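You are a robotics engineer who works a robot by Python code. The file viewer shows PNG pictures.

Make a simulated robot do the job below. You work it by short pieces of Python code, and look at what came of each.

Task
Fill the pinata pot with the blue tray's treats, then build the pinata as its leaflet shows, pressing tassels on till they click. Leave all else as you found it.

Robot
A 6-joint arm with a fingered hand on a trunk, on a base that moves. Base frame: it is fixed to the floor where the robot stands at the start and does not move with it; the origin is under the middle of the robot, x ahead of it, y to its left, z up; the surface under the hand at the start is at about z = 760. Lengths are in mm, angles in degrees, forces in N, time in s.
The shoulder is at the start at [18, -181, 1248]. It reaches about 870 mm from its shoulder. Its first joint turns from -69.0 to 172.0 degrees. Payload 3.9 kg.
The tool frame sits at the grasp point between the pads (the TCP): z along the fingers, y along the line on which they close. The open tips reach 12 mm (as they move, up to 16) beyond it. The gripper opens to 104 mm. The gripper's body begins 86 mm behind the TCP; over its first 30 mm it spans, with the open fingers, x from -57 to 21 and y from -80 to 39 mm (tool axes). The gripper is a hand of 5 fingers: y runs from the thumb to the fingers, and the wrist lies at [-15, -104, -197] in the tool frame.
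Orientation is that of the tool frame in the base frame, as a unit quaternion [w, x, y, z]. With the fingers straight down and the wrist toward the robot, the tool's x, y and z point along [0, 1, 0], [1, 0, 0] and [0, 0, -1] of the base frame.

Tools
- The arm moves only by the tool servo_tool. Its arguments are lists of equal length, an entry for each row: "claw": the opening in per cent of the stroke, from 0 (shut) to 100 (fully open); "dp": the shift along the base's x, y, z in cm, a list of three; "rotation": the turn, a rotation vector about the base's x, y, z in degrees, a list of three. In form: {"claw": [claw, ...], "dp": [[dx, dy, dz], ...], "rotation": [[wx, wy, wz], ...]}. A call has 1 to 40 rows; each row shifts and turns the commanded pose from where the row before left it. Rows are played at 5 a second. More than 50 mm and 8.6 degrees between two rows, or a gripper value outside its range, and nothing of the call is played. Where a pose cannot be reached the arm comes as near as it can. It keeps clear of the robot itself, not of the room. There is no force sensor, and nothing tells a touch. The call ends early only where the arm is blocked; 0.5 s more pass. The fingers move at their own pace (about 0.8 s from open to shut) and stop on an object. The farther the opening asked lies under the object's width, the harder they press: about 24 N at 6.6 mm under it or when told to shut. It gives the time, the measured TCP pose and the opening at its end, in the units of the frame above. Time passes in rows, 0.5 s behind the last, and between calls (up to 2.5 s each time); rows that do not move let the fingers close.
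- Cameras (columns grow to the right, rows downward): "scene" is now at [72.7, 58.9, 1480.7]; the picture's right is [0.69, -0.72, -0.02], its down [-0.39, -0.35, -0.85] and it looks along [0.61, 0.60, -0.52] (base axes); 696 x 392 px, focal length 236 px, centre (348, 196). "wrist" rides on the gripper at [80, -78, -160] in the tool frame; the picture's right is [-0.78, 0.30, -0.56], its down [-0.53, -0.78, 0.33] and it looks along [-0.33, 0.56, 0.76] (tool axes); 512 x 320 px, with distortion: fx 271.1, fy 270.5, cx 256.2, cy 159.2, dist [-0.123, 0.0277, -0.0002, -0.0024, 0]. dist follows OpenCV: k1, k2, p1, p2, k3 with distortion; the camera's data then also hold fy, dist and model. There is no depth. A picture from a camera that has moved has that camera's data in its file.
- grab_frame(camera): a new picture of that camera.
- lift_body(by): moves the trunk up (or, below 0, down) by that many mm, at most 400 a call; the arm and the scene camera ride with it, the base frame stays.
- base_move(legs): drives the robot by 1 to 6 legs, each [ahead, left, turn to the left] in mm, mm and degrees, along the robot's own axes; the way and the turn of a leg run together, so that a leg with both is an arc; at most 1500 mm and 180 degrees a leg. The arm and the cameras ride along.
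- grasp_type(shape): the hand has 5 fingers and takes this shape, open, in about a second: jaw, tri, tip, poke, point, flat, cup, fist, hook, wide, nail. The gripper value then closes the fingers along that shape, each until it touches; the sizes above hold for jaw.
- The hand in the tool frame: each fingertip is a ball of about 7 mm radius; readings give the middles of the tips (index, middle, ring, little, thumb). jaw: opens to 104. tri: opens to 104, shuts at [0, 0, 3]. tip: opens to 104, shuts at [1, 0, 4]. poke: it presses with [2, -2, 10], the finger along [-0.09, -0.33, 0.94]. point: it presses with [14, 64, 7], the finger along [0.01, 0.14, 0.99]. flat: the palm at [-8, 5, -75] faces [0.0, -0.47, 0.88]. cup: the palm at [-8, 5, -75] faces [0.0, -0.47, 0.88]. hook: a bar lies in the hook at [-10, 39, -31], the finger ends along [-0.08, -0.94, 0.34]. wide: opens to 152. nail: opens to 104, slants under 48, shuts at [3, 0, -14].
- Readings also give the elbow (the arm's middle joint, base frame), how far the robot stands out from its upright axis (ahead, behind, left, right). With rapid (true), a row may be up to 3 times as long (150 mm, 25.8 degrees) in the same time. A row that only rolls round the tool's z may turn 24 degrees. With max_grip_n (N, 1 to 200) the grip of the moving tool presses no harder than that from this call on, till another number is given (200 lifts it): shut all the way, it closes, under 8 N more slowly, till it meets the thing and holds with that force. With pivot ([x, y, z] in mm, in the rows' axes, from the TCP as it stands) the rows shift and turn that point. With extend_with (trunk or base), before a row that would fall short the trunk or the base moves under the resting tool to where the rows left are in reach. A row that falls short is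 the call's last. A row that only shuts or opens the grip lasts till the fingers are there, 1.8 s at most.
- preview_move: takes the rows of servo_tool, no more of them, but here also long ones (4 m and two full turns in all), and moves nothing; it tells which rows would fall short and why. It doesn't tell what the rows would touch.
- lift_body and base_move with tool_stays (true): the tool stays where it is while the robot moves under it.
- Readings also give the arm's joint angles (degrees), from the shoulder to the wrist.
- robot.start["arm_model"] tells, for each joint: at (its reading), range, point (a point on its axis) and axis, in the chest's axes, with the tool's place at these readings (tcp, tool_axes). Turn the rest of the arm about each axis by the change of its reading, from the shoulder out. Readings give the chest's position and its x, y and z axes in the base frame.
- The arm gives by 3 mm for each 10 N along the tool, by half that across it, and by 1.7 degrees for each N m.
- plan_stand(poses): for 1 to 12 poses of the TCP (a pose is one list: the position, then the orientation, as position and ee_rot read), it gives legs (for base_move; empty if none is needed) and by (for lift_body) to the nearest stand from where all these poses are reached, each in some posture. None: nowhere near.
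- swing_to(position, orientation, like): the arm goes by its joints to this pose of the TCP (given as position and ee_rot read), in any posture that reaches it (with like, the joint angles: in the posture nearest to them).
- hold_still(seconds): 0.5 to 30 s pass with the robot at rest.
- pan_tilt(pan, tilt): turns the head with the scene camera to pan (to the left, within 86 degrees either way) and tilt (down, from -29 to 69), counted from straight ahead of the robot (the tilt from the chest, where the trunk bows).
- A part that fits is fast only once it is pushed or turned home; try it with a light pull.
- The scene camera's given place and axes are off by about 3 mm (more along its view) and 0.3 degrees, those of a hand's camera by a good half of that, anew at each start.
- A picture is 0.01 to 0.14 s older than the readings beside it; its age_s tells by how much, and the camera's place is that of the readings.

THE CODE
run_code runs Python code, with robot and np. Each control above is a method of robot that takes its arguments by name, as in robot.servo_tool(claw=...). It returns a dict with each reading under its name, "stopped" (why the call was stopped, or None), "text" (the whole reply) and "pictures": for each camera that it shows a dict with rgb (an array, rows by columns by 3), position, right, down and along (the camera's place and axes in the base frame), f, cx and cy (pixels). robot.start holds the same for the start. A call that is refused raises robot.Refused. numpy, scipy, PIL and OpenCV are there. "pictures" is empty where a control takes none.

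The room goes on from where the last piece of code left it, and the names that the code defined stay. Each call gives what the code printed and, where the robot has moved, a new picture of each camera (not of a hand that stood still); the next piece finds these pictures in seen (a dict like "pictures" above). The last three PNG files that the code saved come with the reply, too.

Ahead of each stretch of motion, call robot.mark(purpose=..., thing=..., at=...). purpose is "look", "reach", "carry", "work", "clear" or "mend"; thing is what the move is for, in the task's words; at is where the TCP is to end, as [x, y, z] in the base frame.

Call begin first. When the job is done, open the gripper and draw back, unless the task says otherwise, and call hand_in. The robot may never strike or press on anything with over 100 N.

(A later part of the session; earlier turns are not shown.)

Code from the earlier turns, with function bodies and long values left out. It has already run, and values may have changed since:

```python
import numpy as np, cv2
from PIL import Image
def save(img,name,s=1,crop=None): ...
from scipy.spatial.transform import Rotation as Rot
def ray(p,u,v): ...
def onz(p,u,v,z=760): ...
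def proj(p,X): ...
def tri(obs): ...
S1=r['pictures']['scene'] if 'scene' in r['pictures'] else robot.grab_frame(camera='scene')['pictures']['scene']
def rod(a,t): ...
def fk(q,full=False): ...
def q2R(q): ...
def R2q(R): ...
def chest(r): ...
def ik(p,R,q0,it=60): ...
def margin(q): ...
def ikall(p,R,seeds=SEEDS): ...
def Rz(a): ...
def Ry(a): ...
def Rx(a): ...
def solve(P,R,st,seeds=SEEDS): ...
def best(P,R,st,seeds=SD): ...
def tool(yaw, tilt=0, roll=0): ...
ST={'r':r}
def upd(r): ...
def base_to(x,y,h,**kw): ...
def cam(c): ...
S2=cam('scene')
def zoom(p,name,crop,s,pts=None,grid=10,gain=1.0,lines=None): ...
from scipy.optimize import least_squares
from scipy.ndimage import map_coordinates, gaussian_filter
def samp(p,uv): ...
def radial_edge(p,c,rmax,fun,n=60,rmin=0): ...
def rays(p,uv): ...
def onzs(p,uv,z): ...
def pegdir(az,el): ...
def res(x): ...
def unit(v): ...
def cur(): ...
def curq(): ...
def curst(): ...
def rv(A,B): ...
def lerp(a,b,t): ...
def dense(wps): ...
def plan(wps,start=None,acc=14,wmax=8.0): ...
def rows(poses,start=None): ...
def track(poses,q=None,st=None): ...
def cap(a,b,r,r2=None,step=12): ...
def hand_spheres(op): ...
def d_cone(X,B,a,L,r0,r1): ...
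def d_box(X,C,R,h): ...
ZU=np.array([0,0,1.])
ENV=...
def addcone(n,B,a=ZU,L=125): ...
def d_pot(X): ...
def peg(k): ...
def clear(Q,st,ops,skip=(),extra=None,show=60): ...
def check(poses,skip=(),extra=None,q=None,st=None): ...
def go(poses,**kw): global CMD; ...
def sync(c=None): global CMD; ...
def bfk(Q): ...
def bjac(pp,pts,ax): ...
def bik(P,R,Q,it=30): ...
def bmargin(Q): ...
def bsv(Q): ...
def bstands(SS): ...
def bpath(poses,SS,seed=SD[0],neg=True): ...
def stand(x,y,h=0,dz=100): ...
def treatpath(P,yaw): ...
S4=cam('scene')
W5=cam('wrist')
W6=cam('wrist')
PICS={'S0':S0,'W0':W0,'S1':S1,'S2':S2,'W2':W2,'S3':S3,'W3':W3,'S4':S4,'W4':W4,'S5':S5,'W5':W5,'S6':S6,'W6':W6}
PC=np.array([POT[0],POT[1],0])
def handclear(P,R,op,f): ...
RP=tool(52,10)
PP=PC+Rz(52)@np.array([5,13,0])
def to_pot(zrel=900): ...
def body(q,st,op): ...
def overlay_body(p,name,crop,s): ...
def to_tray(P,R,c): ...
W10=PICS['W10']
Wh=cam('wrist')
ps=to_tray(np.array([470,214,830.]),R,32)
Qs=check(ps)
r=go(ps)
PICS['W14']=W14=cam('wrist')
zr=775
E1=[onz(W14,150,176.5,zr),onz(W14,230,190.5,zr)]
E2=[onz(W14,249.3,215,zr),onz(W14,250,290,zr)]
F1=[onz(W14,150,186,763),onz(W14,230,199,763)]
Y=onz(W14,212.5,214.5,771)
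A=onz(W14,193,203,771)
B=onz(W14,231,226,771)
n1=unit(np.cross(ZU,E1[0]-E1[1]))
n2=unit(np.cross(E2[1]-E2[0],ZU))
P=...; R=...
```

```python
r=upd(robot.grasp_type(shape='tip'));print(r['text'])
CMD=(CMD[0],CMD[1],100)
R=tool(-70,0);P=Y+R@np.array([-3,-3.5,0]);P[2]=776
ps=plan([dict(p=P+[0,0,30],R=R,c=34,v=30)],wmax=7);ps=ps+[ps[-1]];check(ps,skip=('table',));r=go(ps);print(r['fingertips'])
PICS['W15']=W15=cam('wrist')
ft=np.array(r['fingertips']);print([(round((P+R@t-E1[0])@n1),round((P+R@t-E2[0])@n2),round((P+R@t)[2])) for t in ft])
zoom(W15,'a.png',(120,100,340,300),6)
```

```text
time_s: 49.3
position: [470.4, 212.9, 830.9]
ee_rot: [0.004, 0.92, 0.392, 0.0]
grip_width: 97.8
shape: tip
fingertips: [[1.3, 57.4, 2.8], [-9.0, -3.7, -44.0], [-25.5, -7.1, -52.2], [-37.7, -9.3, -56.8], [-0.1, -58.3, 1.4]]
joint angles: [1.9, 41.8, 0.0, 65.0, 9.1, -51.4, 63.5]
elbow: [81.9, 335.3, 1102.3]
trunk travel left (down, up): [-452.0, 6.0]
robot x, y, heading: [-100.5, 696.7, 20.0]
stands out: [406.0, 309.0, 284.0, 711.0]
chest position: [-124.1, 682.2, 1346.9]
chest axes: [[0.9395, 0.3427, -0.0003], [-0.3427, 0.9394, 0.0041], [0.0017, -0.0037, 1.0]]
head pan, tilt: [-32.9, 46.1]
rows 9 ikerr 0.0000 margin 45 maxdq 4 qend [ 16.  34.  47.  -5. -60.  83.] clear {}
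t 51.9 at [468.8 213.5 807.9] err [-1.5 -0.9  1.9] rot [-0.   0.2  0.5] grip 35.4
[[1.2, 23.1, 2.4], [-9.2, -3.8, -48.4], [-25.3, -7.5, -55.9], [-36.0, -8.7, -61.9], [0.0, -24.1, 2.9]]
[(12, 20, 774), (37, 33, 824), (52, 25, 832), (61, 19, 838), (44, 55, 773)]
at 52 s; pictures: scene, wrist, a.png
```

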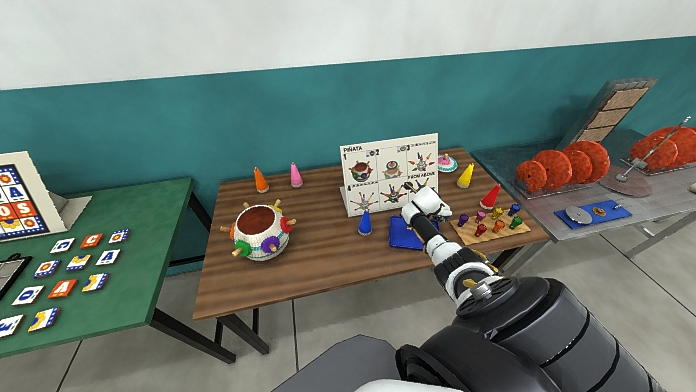

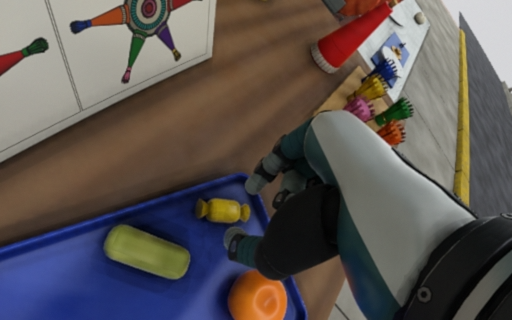

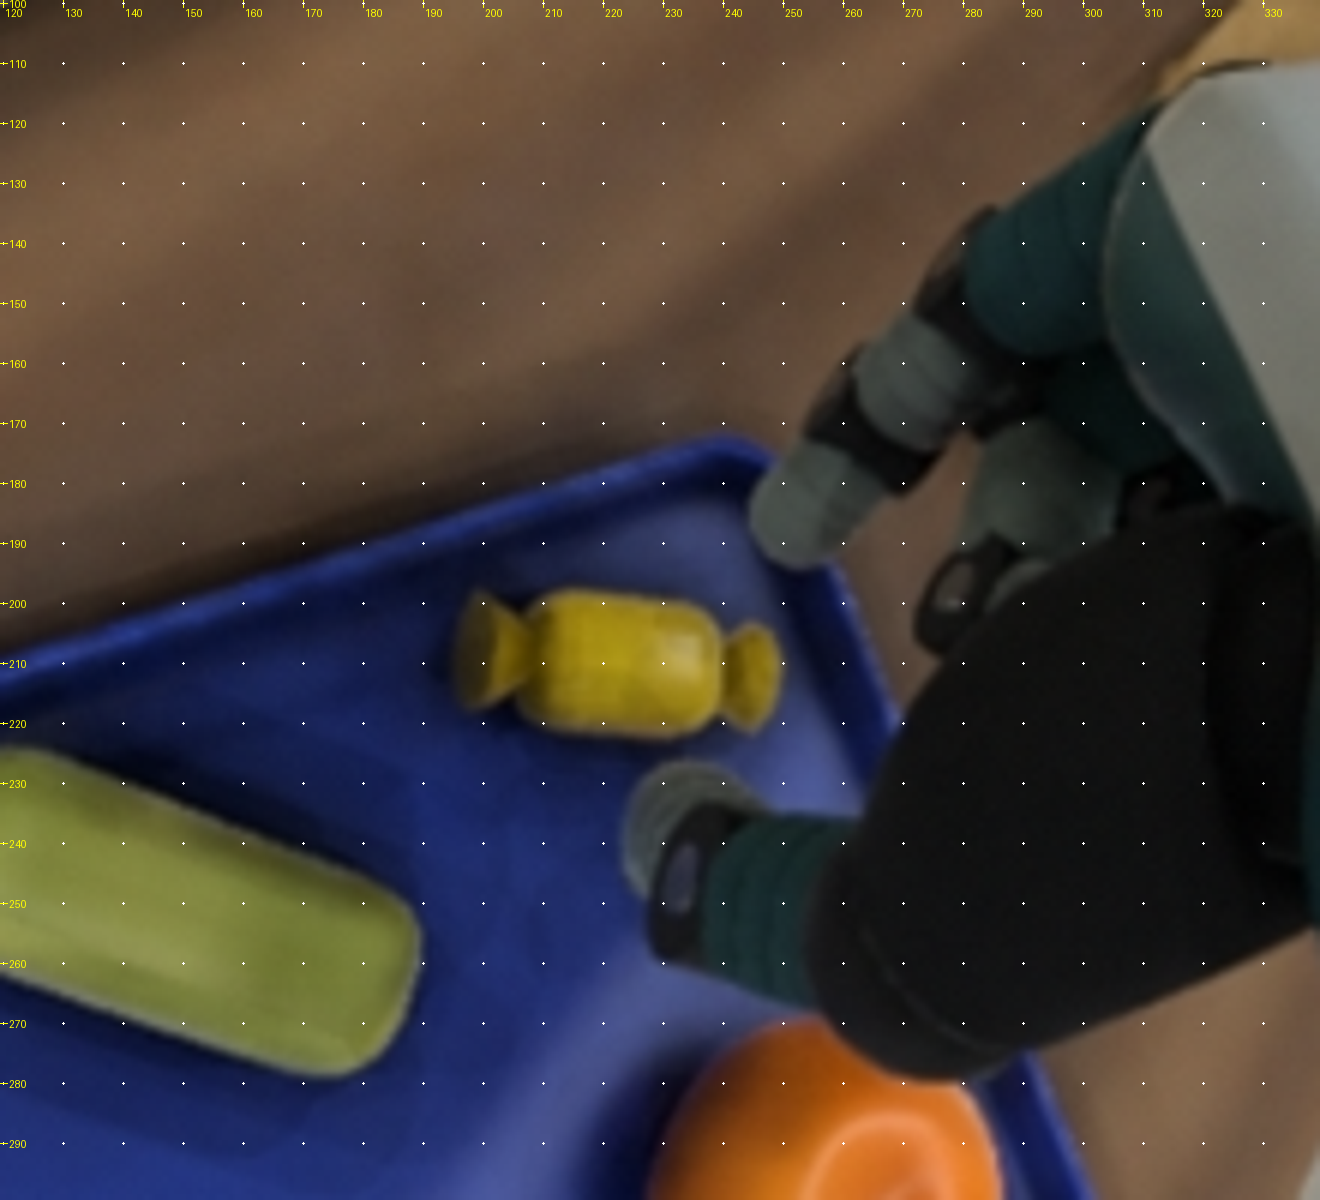

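```python
PLO=np.array([598,532,760.]);PLU=np.array([0,-1.,0]);PLV=unit([108,0,290])
HM=np.zeros((320,512),np.uint8)
cv2.fillPoly(HM,[np.array([(315,100),(360,105),(480,205),(512,205),(512,320),(330,320),(335,265),(260,300),(195,312),(198,270),(215,225),(235,170),(245,135),(275,118)])],1)
def rectify(p,res=0.5):
    u,v=np.meshgrid(np.arange(-10,440,res),np.arange(320,-10,-res))
    X=PLO+u.reshape(-1,1)*PLU+v.reshape(-1,1)*PLV
    z=(X-p['position'])@p['along'];xn=np.hypot((X-p['position'])@p['right'],(X-p['position'])@p['down'])/z
    uv=proj(p,X).astype(np.float32).reshape(*u.shape,2)
    im=cv2.remap(p['rgb'],uv[...,0],uv[...,1],cv2.INTER_CUBIC)
    m=cv2.remap((1-HM) if 'dist' in p else np.ones(p['rgb'].shape[:2],np.uint8),uv[...,0],uv[...,1],cv2.INTER_NEAREST)*((z>0)&(xn<1.6)).reshape(u.shape)
    return im*m[...,None],m,uv,X.reshape(*u.shape,3)
names=['W0','W2','W3','W4','W5','W6','W7','W10','W11','W14','W15','S1','S8']
REC={n:rectify(PICS[n]) for n in names}
t=[cv2.resize(REC[n][0],None,fx=.45,fy=.45) for n in names[1:]]
Image.fromarray(np.vstack([np.hstack(t[i:i+4]) for i in (0,4,8)]).astype(np.uint8)).save('a.png')
```

```text
at 52 s; pictures: a.png
```

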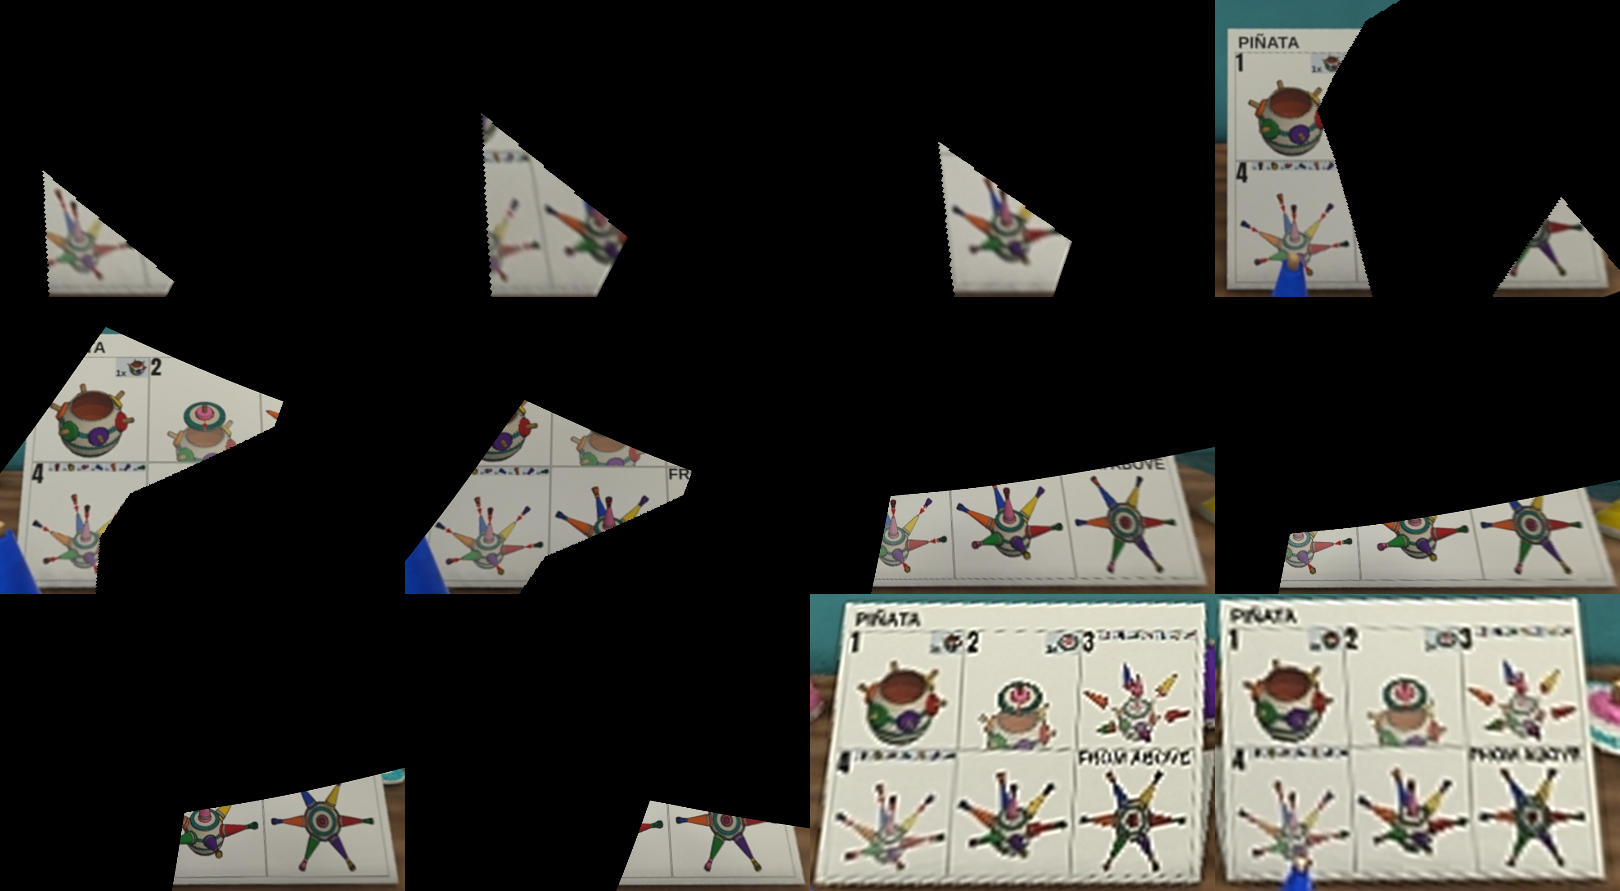

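```python
TL=tri([(W5,224.3,32.5),(S1,254,87),(S4,339.8,146)]);BL=tri([(W5,100.8,214.3),(S1,257,171)]);BR=tri([(W5,320.5,315.5),(W10,307.5,92.5),(W14,256,97.5)]);print(TL,BL,BR)
PLO=BL[0];PLU=unit(BR[0]-BL[0]);v=TL[0]-BL[0];PLV=unit(v-(v@PLU)*PLU);print(PLV,np.degrees(np.arctan2(PLV[0],PLV[2])),np.linalg.norm(v))
REC={n:rectify(PICS[n]) for n in names}
t=[cv2.resize(REC[n][0],None,fx=.45,fy=.45) for n in names[1:]]
Image.fromarray(np.vstack([np.hstack(t[i:i+4]) for i in (0,4,8)]).astype(np.uint8)).save('a.png')
```

```text
(array([ 744.8,  529.4, 1025.1]), [[-0.5, -0.9], [0.2, -0.2], [0.2, 0.3]]) (array([589.2, 527.8, 768.6]), [[-0.2, 0.4], [-0.0, -0.1]]) (array([596.5, 105. , 762.7]), [[0.4, 0.9], [0.2, 0.0], [-1.1, -1.2]])
[ 0.5 -0.   0.9] 31.251978000839284 300.03354465031396
at 52 s; pictures: a.png
```

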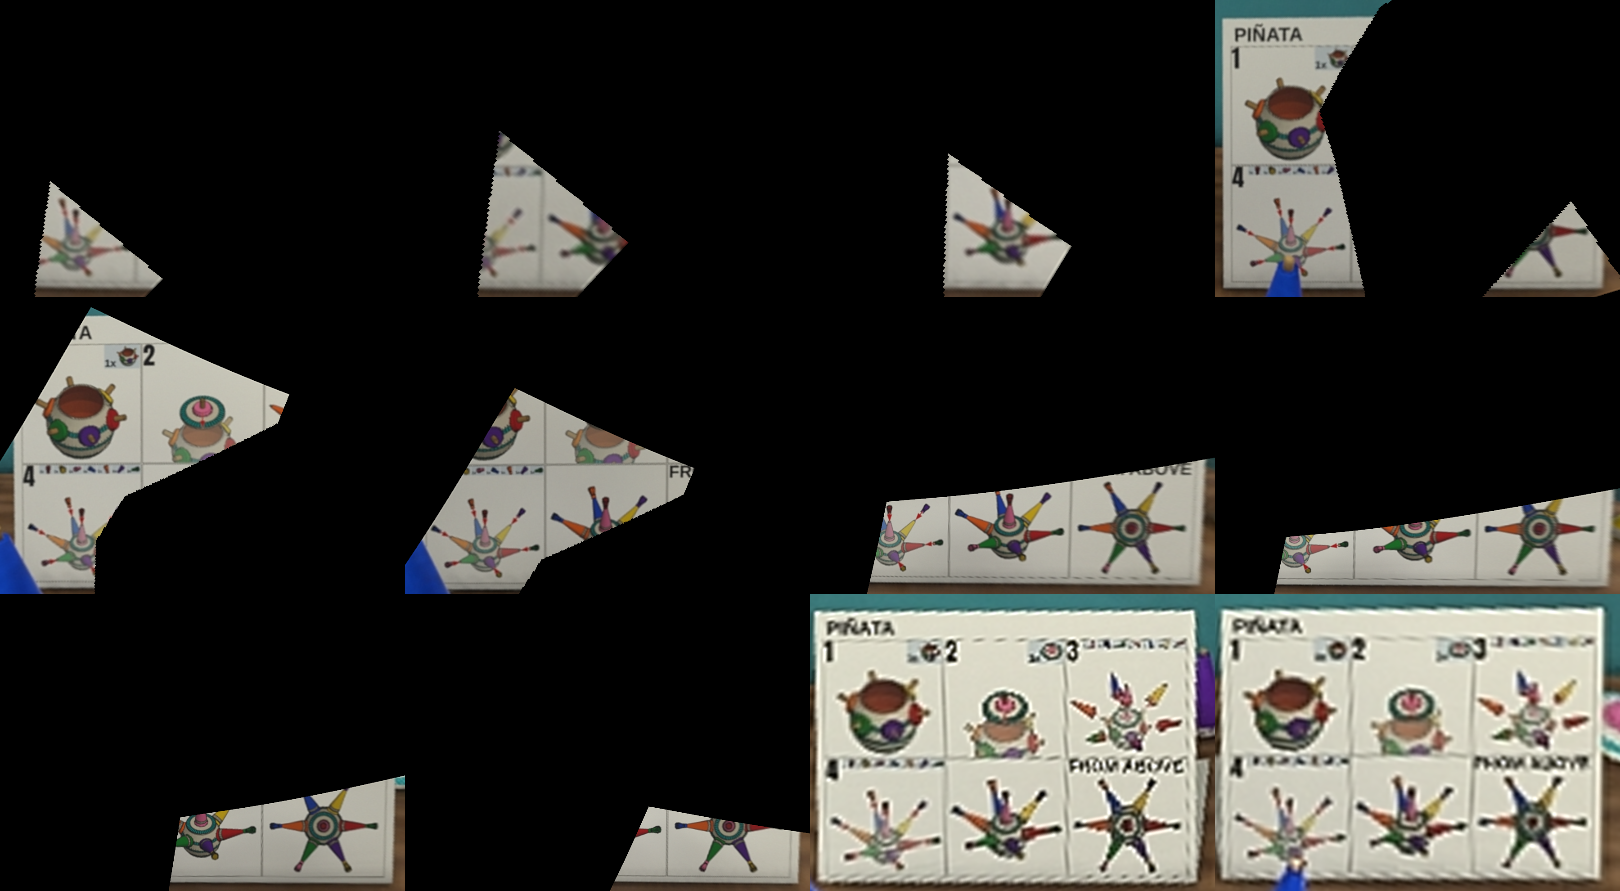

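```python
ENV['leaflet']=lambda X:np.minimum(d_box(X,np.array([670,318,894]),Ry(30),np.array([5,215,153])),d_box(X,np.array([755,318,885]),Ry(-5),np.array([8,215,135])))
def matches(REC,names,h=22,sr=22):
    M=[]
    G={n:cv2.GaussianBlur(REC[n][0].astype(np.float32),(0,0),2.0) for n in names}
    for i,a in enumerate(names):
        g=cv2.cvtColor(G[a],cv2.COLOR_RGB2GRAY);ma=cv2.erode(REC[a][1].astype(np.uint8),np.ones((2*h+9,2*h+9)),borderValue=0)
        ma[:60]=0;ma[-50:]=0;ma[:,:45]=0;ma[:,-60:]=0
        f=cv2.goodFeaturesToTrack(g,60,0.03,22,mask=ma,blockSize=11)
        if f is None: continue
        for b in names[i+1:]:
            mb=cv2.erode(REC[b][1].astype(np.uint8),np.ones((2*h+25,2*h+25)),borderValue=0)
            for x,y in f[:,0].astype(int):
                if not mb[y,x] or y<h+sr or x<h+sr: continue
                T=G[a][y-h:y+h+1,x-h:x+h+1];I=G[b][y-h-sr:y+h+sr+1,x-h-sr:x+h+sr+1]
                if I.shape[0]<2*(h+sr)+1 or I.shape[1]<2*(h+sr)+1: continue
                c=cv2.matchTemplate(I,T,cv2.TM_CCOEFF_NORMED);j,k=np.unravel_index(c.argmax(),c.shape)
                if c.max()<.9 or min(j,k)<1 or max(j,k)>2*sr-1: continue
                dx=(c[j,k-1]-c[j,k+1])/(2*(c[j,k-1]-2*c[j,k]+c[j,k+1]));dy=(c[j-1,k]-c[j+1,k])/(2*(c[j-1,k]-2*c[j,k]+c[j+1,k]))
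                xb,yb=x+k-sr+dx,y+j-sr+dy
                ub=[map_coordinates(REC[b][2][...,q],[[yb],[xb]],order=1)[0] for q in (0,1)]
                M.append((a,b,REC[a][2][y,x].astype(float),np.array(ub,float)))
    return M
names=['W5','W6','W7','W10','W11','W14','W15','W0','W2','W3','W4','S0','S1','S8','S2','S3']
REC={n:rectify(PICS[n]) for n in names}
MM=matches(REC,names);print(len(MM))
def corr(p,x):
    B=np.c_[p['right'],p['down'],p['along']];U,_,Vt=np.linalg.svd(B);B=U@Vt
    B2=B@Rot.from_rotvec(np.radians(x[3:6])).as_matrix();q=dict(p)
    q['position']=p['position']+B@x[:3];q['right'],q['down'],q['along']=B2.T;return q
from collections import defaultdict
PAIR=defaultdict(list)
for a,b,ua,ub in MM: PAIR[a,b].append(np.r_[ua,ub])
PAIR={k:np.array(v) for k,v in PAIR.items()}
PN=np.cross(PLU,PLV)
def calres(x,per=True,det=False):
    cams={}
    for i,n in enumerate(names):
        c=corr(PICS[n],x[:6] if n[0]=='W' else x[6:12])
        cams[n]=corr(c,x[15+6*i:21+6*i]) if per else c
    nn=unit(PN+x[12]/100*PLU+x[13]/100*PLV);o=PLO+x[14]*PN;e=[];D={}
    for (a,b),v in PAIR.items():
        oa,da=rays(cams[a],v[:,:2]);X=oa+da*(((o-oa)@nn)/(da@nn))[:,None]
        ob,db=rays(cams[b],v[:,2:]);X2=ob+db*(((o-ob)@nn)/(db@nn))[:,None]
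        sg=0.25*np.hypot(np.linalg.norm(X-oa,axis=1),np.linalg.norm(X2-ob,axis=1))/260
        d=np.c_[(X-X2)@PLU,(X-X2)@PLV];D[a,b]=d
        e.append((d/sg[:,None]/2).ravel())
    e.append(x[:6]/[2,2,2,.25,.25,.25]);e.append(x[6:12]/[3,3,4,.35,.35,.35]);e.append((x[15:].reshape(-1,6)/[.4,.4,.4,.08,.08,.08]).ravel())
    return D if det else np.concatenate(e)
x0=np.zeros(15+6*len(names));s=least_squares(calres,x0,loss='soft_l1')
np.set_printoptions(precision=2)
print(s.x[:6],s.x[6:12],s.x[12:15]);cov=np.linalg.inv(s.jac.T@s.jac);print(np.sqrt(np.diag(cov))[:15])
for i,n in enumerate(names): print(n,s.x[15+6*i:21+6*i])
for nm,xx in (('before',x0),('after',s.x)):
    D=calres(xx,det=True);print(nm,np.median(np.abs(np.concatenate([d for k,d in D.items() if k[1][0]=='W'])),0),np.median(np.abs(np.concatenate([d for k,d in D.items() if k[1][0]=='S'])),0))
CAL=s.x.copy()
```

```text
1530
[ 1.13  0.31  0.49 -0.2   0.16 -0.1 ] [ 0.14  1.45  2.35 -0.09  0.34  0.07] [-2.06 -2.28 -5.53]
[0.95 0.68 1.15 0.07 0.08 0.06 1.03 1.54 1.47 0.1  0.07 0.07 0.15 0.19 0.99]
W5 [ 0.44  1.51  0.58 -0.11  0.13 -0.01]
W6 [-0.44 -0.39 -0.04  0.21 -0.1  -0.07]
W7 [ 0.33 -0.12 -0.17  0.03  0.13 -0.01]
W10 [ 0.18  0.75 -0.28 -0.05  0.14  0.01]
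W11 [ 0.09 -0.26  0.05 -0.01  0.    0.02]
W14 [-0.25 -0.13 -0.07  0.   -0.08  0.01]
W15 [-0.12 -0.09 -0.04  0.02 -0.02 -0.01]
W0 [ 0.08  0.08  0.12 -0.04  0.06 -0.01]
W2 [-0.1  -0.04  0.04  0.02 -0.05  0.02]
W3 [ 0.01 -0.05  0.05  0.05 -0.   -0.01]
W4 [-0.14  0.1  -0.04 -0.08 -0.07  0.04]
S0 [ 0.01  0.03  0.1  -0.02 -0.    0.02]
S1 [ 0.06  0.   -0.13  0.02  0.01 -0.02]
S8 [ 0.06  0.04  0.01 -0.02  0.05  0.01]
S2 [-0.12 -0.04  0.04  0.   -0.06 -0.01]
S3 [-0.01 -0.01 -0.01  0.02  0.    0.  ]
before [2.89 1.59] [2.96 1.42]
after [0.1  0.07] [0.19 0.16]
at 52 s; pictures: none, as the robot has not moved
```

```python
np.set_printoptions(precision=1)
CW=CAL[:6].copy();CS=CAL[6:12].copy()
RAW=dict(PICS);META={}
def fix(p): return corr(p,CW if 'dist' in p else CS)
PICS={n:fix(p) for n,p in RAW.items()}
NP=[15]
def snap(which='WS'):
    NP[0]+=1;o=[]
    for w in which:
        p=robot.grab_frame(camera='wrist' if w=='W' else 'scene')['pictures']['wrist' if w=='W' else 'scene'];n=w+str(NP[0])
        RAW[n]=p;PICS[n]=fix(p);PICS[n]['name']=n;PICS[n]['tcp']=cur();PICS[n]['r']={k:v for k,v in ST['r'].items() if k!='pictures'};o.append(PICS[n])
    return o[0] if len(o)==1 else o
W=PICS['W15'];Y=onz(W,222.5,210.3,771);print(Y,onz(PICS['W14'],212.5,214.5,771))
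E1=[onz(W,150,200.5,775),onz(W,225,177.5,775)];print((Y-E1[0])@n1,(Y-E1[1])@n1)
R=tool(-70,0);P=Y+R@np.array([-2.5,-3.5,0]);P[2]=775;P-= (cur()[0]-CMD[0])*np.array([.7,.7,.5]);print(P)
r=go(plan([dict(p=P+[0,0,15],b=5,v=12),dict(p=P,v=8)]));print(r['fingertips']);Wg=snap('W')
r=go([(P,R,0)],max_grip_n=10);print(r['fingertips']);Wh=snap('W')
zoom(Wg,'a.png',(170,130,350,290),5,grid=0);zoom(Wh,'b.png',(170,130,350,290),5,grid=0)
```

```text
[472.5 211.4 771. ] [472.6 210.4 771. ]
24.971789692683533 24.559582159126645
[470.  214.5 774. ]
t 53.1 at [469.9 213.9 775.6] err [-0.1 -0.6  1.6] rot [-0.   0.2  0.5] grip 38.2
[[-0.5, 25.4, 3.2], [-9.4, -4.2, -47.3], [-25.2, -7.0, -55.2], [-36.0, -8.7, -61.9], [0.4, -26.5, 3.7]]
t 54.1 at [470.4 213.6 775.2] err [ 0.4 -0.9  1.2] rot [-0.2  0.2  0.5] grip 21.1
[[0.9, 14.2, 2.6], [-9.1, -3.7, -57.1], [-24.8, -7.1, -63.3], [-36.0, -7.3, -68.0], [-0.4, -14.1, 2.0]]
at 54 s; pictures: scene, wrist, a.png, b.png
```

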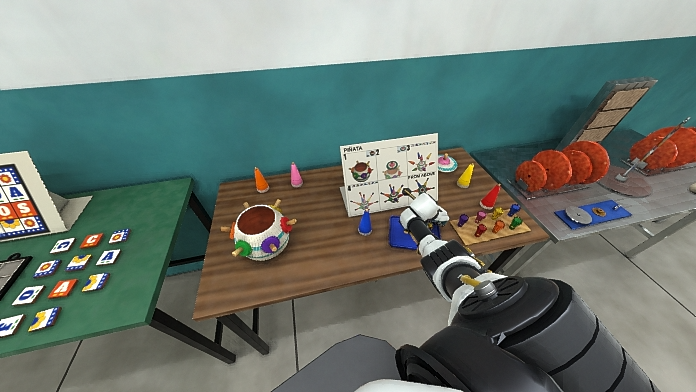

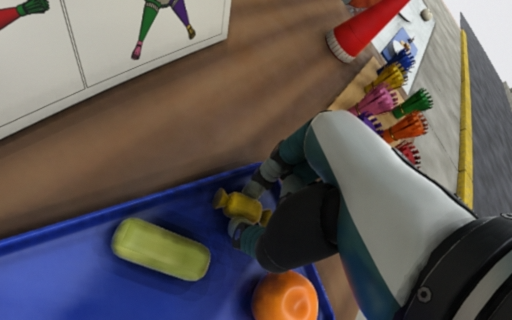

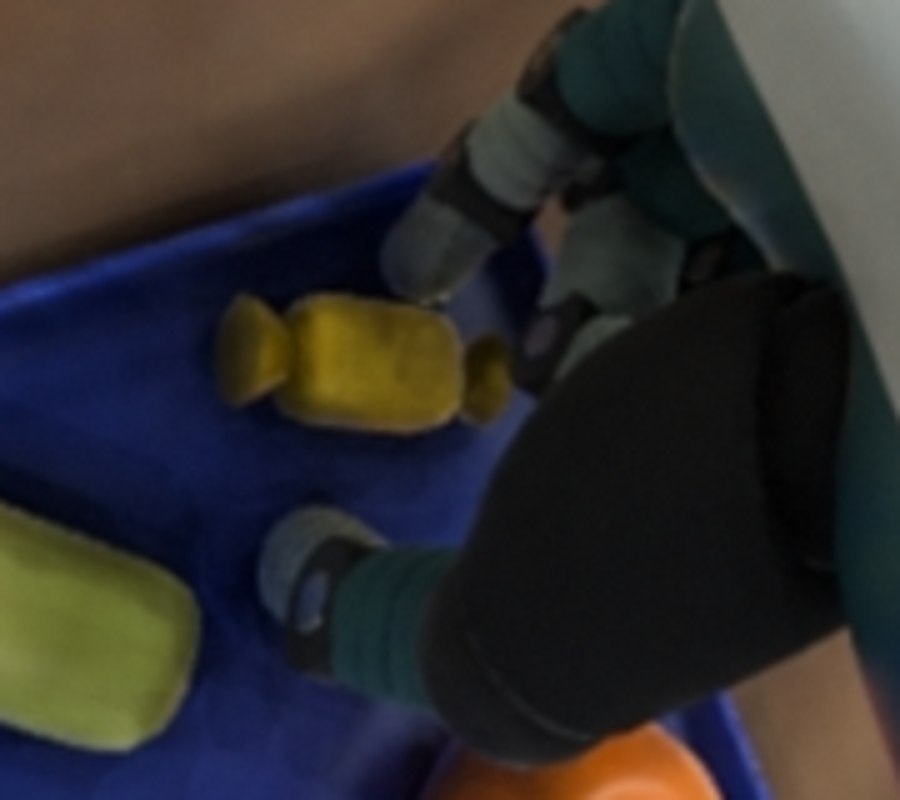

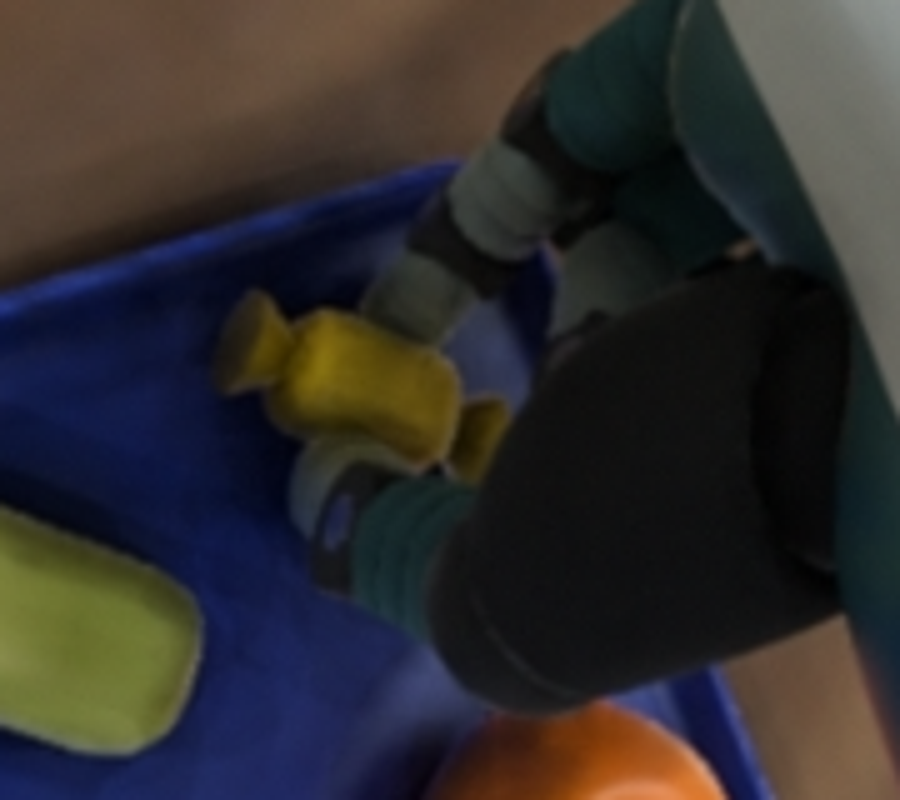

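```python
Wc=Wg
robot.mark(purpose='carry',thing="yellow treat into the pinata pot",at=(PP+[0,0,900]).tolist())
ps=to_pot(898);Qs=check(ps,skip=('table',));print(bsv(Qs).min());r=go(ps);print(r['fingertips'])
W,S=snap()
for p,a,b in ((PICS['W15'],(109,234),(186,267)),(PICS['W14'],(115,188),(155,240))):
    A=onz(p,*a,774);B=onz(p,*b,774);print((A+B)/2,np.degrees(np.arctan2(*(A-B)[[1,0]])),np.linalg.norm(A-B))
print(tri([(PICS['W15'],146.5,251.5),(PICS['W14'],134.5,213.5),(Wc,161,249.5),(PICS['S1'],307,203),(PICS['S2'],629.5,309.3)]))
print(tri([(PICS['W15'],257.5,297),(PICS['W14'],207.5,304),(PICS['S1'],306.5,225),(PICS['S2'],657,350)]))
```

```text
rows 24 ikerr 0.0002 margin 10 maxdq 13 qend [ 38. -12.  55.  14. -51. -33.] clear {'pot': (12, 23, 'hand'), 'pegs': (57, 16, 'hand')}
0.26581890820131726
t 59.3 at [525.5 874.8 898.6] err [-0.3 -2.1  0.6] rot [ 0.1 -0.1  0.1] grip 17.7
[[0.9, 14.2, 2.6], [-8.7, -2.5, -59.0], [-25.3, -4.0, -65.6], [-36.9, -4.7, -69.6], [0.5, -13.4, 1.9]]
[489.9 274.5 774. ] 22.78696240042449 56.020122511828816
[490.  274.4 774. ] 21.876507041221632 49.405134242398496
(array([490.1, 275.2, 774.4]), [[1.8, 0.6], [-0.6, 0.8], [1.0, -2.0], [-0.0, -0.0], [-0.7, -0.5]])
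(array([406.8, 242.7, 780.4]), [[0.7, 1.2], [0.8, 1.1], [0.5, -0.4], [-1.1, -0.4]])
at 59 s; pictures: scene, wrist
```

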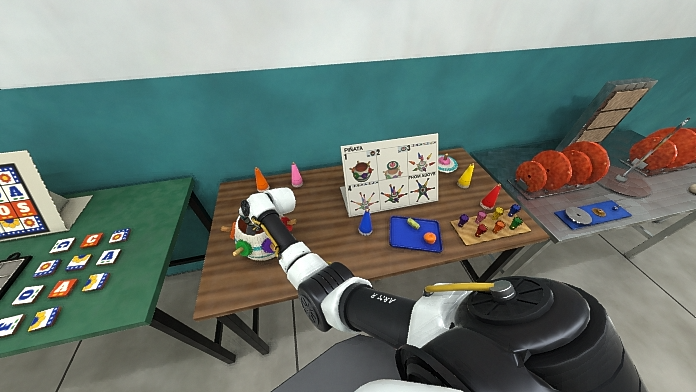

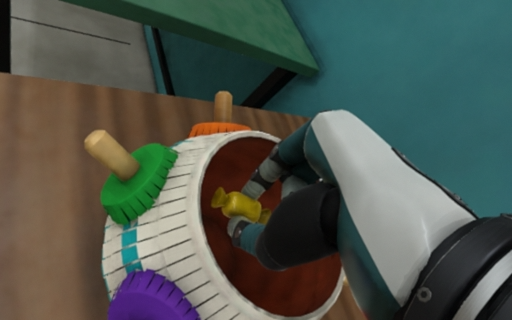

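```python
r=go([(CMD[0],CMD[1],34)]);Wr=snap('W')
robot.mark(purpose='reach',thing="green cane treat on the blue tray",at=[490,275,777])
R=tool(-67.5,0);P=np.array([490,275,776.5])+R@np.array([0,-1,0])
ps=to_tray(P+[0,0,32],R,36);Qs=check(ps);print(bsv(Qs).min());r=go(ps);print(r['fingertips'])
W=snap('W');zoom(W,'a.png',(120,100,340,300),5,pts=proj(W,[[490,275,774],[490+27*.92,275+27*.38,774],[490-27*.92,275-27*.38,774]]));save(Wr['rgb'],'b.png',1.2)
```

```text
t 60.7 at [525.6 874.5 898.9] err [-0.2 -2.4  0.9] rot [ 0.2 -0.3  0.1] grip 37.7
rows 21 ikerr 0.0001 margin 10 maxdq 11 qend [ 19.  29.  50. -10. -63.  84.] clear {'table': (33, 20, 'hand'), 'c_blue': (50, 13, 'hand'), 'pot': (8, 0, 'hand'), 'pegs': (52, 0, 'hand')}
0.3871089797313238
t 65.4 at [489.5 274.  808. ] err [-0.1 -1.9 -0.5] rot [-0.4  0.   0.3] grip 39.3
[[0.2, 26.0, 4.0], [-9.1, -3.5, -46.8], [-25.1, -7.7, -54.6], [-37.3, -9.1, -62.7], [0.3, -26.2, 3.3]]
at 65 s; pictures: scene, wrist, a.png, b.png
```

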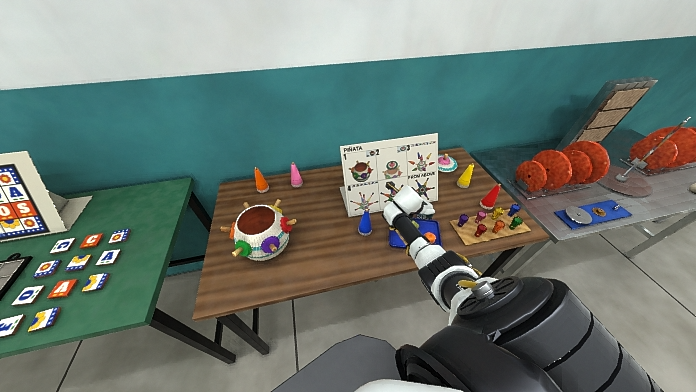

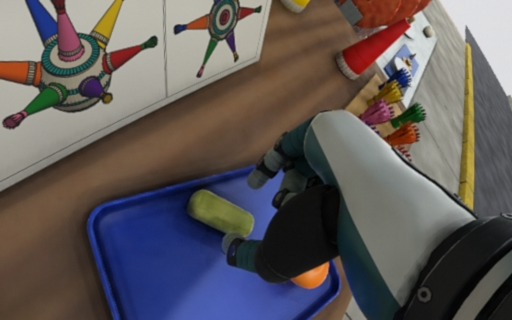

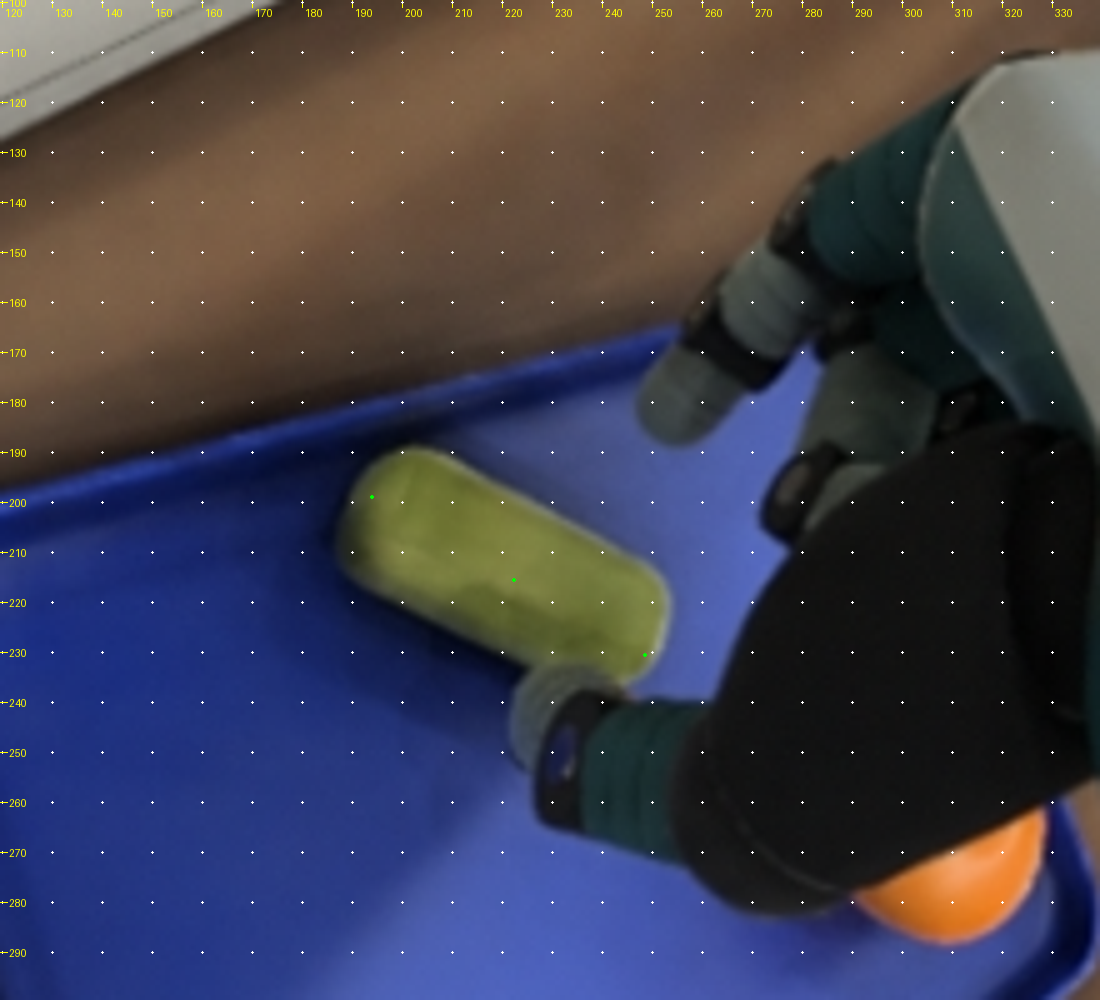

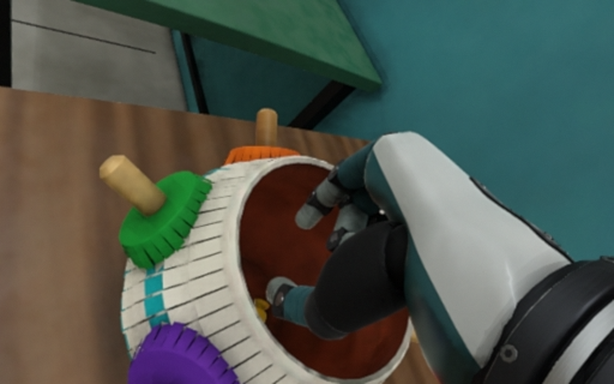

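```python
C=onz(W,220.8,213.8,774);P=C+R@np.array([0,-.5,0]);P[2]=776.5;P[:2]-=(cur()[0]-CMD[0])[:2]*.7;print(P)
r=go(plan([dict(p=P+[0,0,15],b=5,v=14),dict(p=P,v=9)]));Wg=snap('W')
r=go([(P,R,0)],max_grip_n=12);print(r['fingertips']);Wh=snap('W');assert r['grip_width']>15
zoom(Wh,'a.png',(170,130,350,290),4,grid=0)
robot.mark(purpose='carry',thing="green cane treat into the pinata pot",at=(PP+[0,0,898]).tolist())
PP=PC+Rz(52)@np.array([3,8,0])
ps=to_pot(898);Qs=check(ps,skip=('table',));print(bsv(Qs).min());r=go(ps);print(r['fingertips'])
W,S=snap()
```

```text
[491.8 276.9 776.5]
t 66.6 at [491.9 275.2 776. ] err [ 0.1 -1.7 -0.5] rot [-0.2  0.1  0.3] grip 39.3
t 68.5 at [491.6 275.  776.1] err [-0.2 -1.9 -0.4] rot [-0.4  0.   0.3] grip 17.7
[[0.5, 14.0, 3.6], [-8.0, -3.4, -54.3], [-25.1, -7.1, -61.6], [-35.0, -7.7, -67.4], [-0.1, -16.6, 3.1]]
rows 22 ikerr 0.0002 margin 11 maxdq 12 qend [ 37. -11.  56.  15. -52. -33.] clear {'pot': (12, 21, 'hand'), 'pegs': (57, 21, 'hand')}
0.32473530553777086
t 73.4 at [527.9 871.2 897.9] err [-0.6 -1.1 -0.1] rot [ 0.2 -0.3  0.2] grip 17.1
[[1.9, 15.3, 4.0], [-7.9, -2.4, -58.2], [-25.2, -3.8, -65.9], [-36.7, -5.0, -70.1], [2.1, -17.4, 3.4]]
at 73 s; pictures: scene, wrist, a.png
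```

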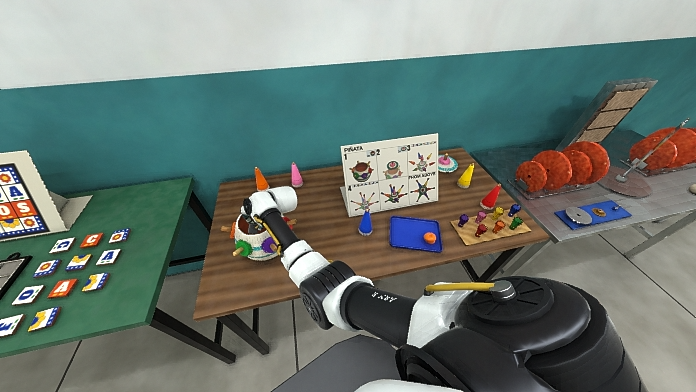

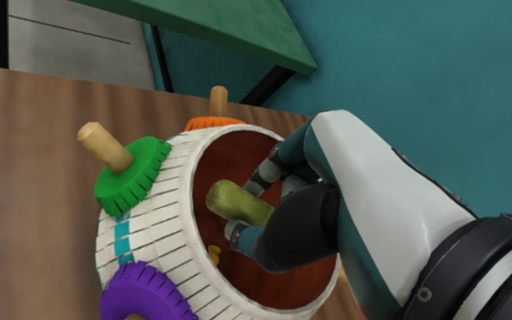

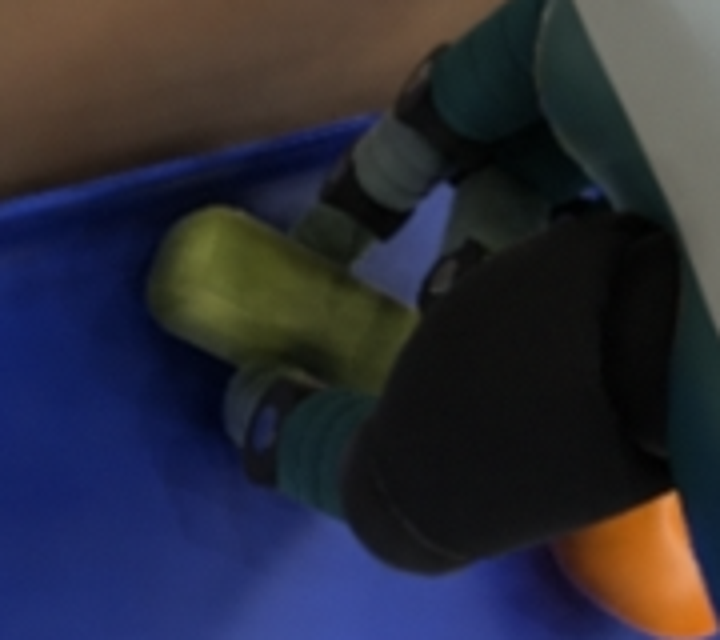

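```python
r=go([(CMD[0],CMD[1],38)]);Wr=snap('W')
robot.mark(purpose='reach',thing="tangerine on the blue tray",at=[407,243,783])
R=tool(15,0);P=np.array([407,244,783.])
ps=to_tray(P+[0,0,55],R,65);Qs=check(ps);print(bsv(Qs).min());r=go(ps)
r=upd(robot.grasp_type(shape='tri'));print(r['fingertips'],r['grip_width']);CMD=(CMD[0],CMD[1],100)
W=snap('W');zoom(W,'a.png',(120,100,340,300),5,pts=proj(W,[[407,243,781]]));save(Wr['rgb'],'b.png',1.2)
```

```text
t 74.9 at [527.8 871.1 898.2] err [-0.7 -1.2  0.2] rot [ 0.2 -0.3  0.2] grip 39.7
rows 20 ikerr 0.0002 margin 11 maxdq 24 qend [-24.  62.  80.  73. -25. -10.] clear {'c_blue': (51, 12, 'hand'), 'pot': (7, 0, 'hand'), 'pegs': (54, 0, 'hand')}
0.0649493916746287
t 80.5 at [408.2 242.4 837.2] err [ 1.2 -1.6 -0.8] rot [-0.  -0.4  0.1] grip 68.4
[[8.6, 58.1, 3.2], [-9.2, 53.3, 4.1], [-25.4, -7.9, -55.7], [-35.7, -8.2, -63.0], [0.0, -59.1, 2.2]] 93.5
at 82 s; pictures: scene, wrist, a.png, b.png
```

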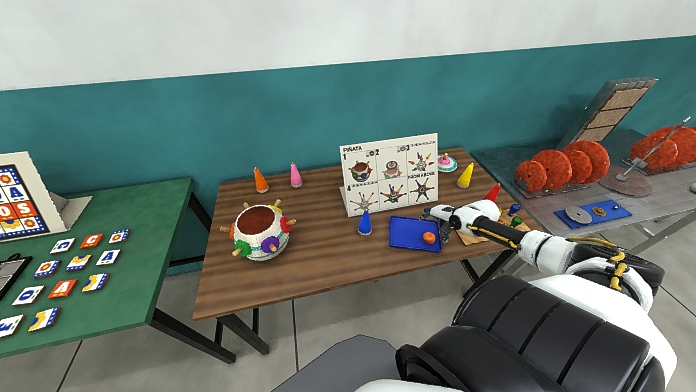

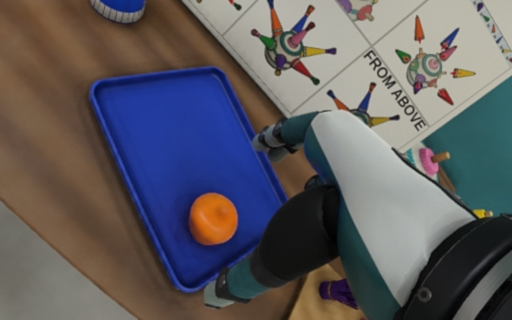

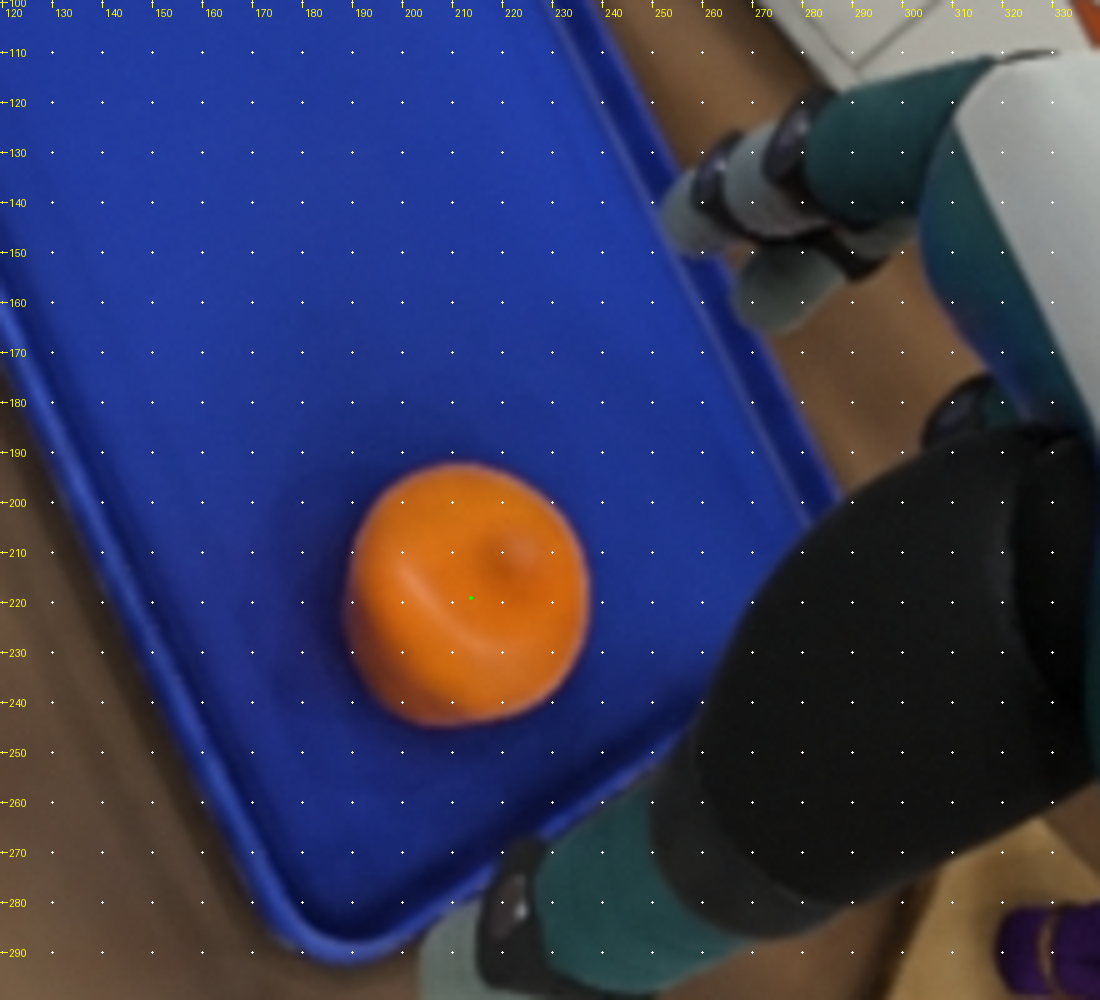

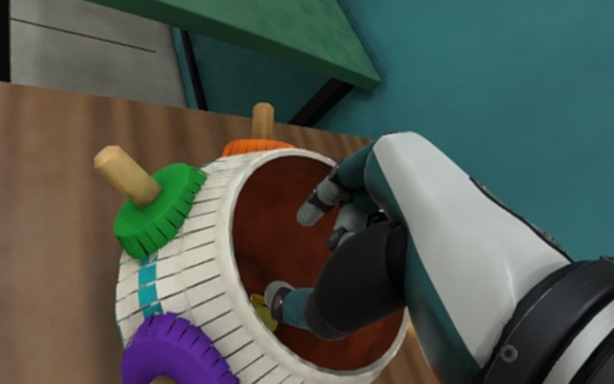

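```python
C=onz(W,213,218.5,781);P=C.copy();P[2]=782;P[:2]-=(cur()[0]-CMD[0])[:2]*.7;print(P)
r=go(plan([dict(p=P+[0,0,28],c=60,b=8,v=12),dict(p=P,v=12)]));Wg=snap('W');print(r['fingertips'])
r=go([(P,R,0)],max_grip_n=12);print(r['fingertips']);Wh=snap('W')
zoom(Wh,'a.png',(170,130,350,290),4,grid=0)
for via in ([450,480,955],[440,470,930],[420,480,915],[470,420,950]):
  for yw in (15,30,42):
    ps=plan([dict(p=P+[0,0,60],b=40),dict(p=via,R=tool(yw,0),b=100),dict(p=PP+[0,0,990],R=RP,b=45),dict(p=PP+[0,0,910],v=25)])
    Qs,E=track(ps);print(via,yw,round(bsv(Qs).min(),2),clear(Qs,curst(),50,skip=('table',),extra=np.array([[0,0,3,25]])))
for a in (0,5,10):
    print(a,[round(handclear(PC+[0,0,z]+Rz(52)@np.array([a,8,0]),RP,60,d_pot),1) for z in (920,910,900)])
```

```text
[405.9 245.  782. ]
t 85.8 at [405.9 244.2 783.4] err [-0.  -0.8  1.4] rot [-0.  -0.4  0.1] grip 62.3
[[8.5, 38.1, 4.3], [-9.6, 38.1, 3.0], [-25.0, -6.3, -54.8], [-37.6, -8.4, -62.2], [-0.1, -38.9, 2.7]]
t 87.8 at [407.9 242.9 783. ] err [ 2.  -2.1  1. ] rot [-0.  -0.4  0.1] grip 34.5
[[9.4, 23.3, 3.5], [-8.9, 22.8, 3.9], [-25.2, -6.7, -62.1], [-35.7, -7.2, -66.0], [0.4, -26.6, 3.3]]
[450, 480, 955] 15 0.26 {'c_blue': (46, 7, 'hand'), 'pot': (5, 20, 'hand'), 'pegs': (50, 20, 'hand')}
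[450, 480, 955] 30 0.26 {'c_blue': (45, 7, 'hand'), 'pot': (5, 20, 'hand'), 'pegs': (50, 20, 'hand')}
[450, 480, 955] 42 0.27 {'c_blue': (45, 7, 'hand'), 'pot': (5, 20, 'hand'), 'pegs': (50, 20, 'hand')}
[440, 470, 930] 15 0.27 {'c_blue': (34, 7, 'hand'), 'pot': (5, 20, 'hand'), 'pegs': (47, 13, 'load')}
[440, 470, 930] 30 0.27 {'c_blue': (33, 7, 'hand'), 'pot': (5, 20, 'hand'), 'pegs': (47, 13, 'load')}
[440, 470, 930] 42 0.27 {'c_blue': (32, 7, 'hand'), 'pot': (5, 20, 'hand'), 'pegs': (47, 13, 'load')}
[420, 480, 915] 15 0.26 {'c_blue': (39, 7, 'hand'), 'pot': (5, 20, 'hand'), 'pegs': (44, 13, 'load')}
[420, 480, 915] 30 0.26 {'c_blue': (35, 7, 'hand'), 'pot': (5, 20, 'hand'), 'pegs': (44, 13, 'load')}
[420, 480, 915] 42 0.26 {'c_blue': (33, 7, 'hand'), 'pot': (5, 20, 'hand'), 'pegs': (44, 13, 'load')}
[470, 420, 950] 15 0.27 {'c_blue': (45, 7, 'load'), 'pot': (5, 20, 'hand'), 'pegs': (50, 20, 'hand')}
[470, 420, 950] 30 0.27 {'c_blue': (45, 7, 'load'), 'pot': (5, 20, 'hand'), 'pegs': (50, 20, 'hand')}
[470, 420, 950] 42 0.27 {'c_blue': (45, 7, 'load'), 'pot': (5, 20, 'hand'), 'pegs': (50, 20, 'hand')}
0 [np.float64(7.6), np.float64(3.7), np.float64(-1.8)]
5 [np.float64(5.3), np.float64(0.8), np.float64(-2.4)]
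10 [np.float64(1.2), np.float64(-2.2), np.float64(-6.3)]
at 88 s; pictures: scene, wrist, a.png
```

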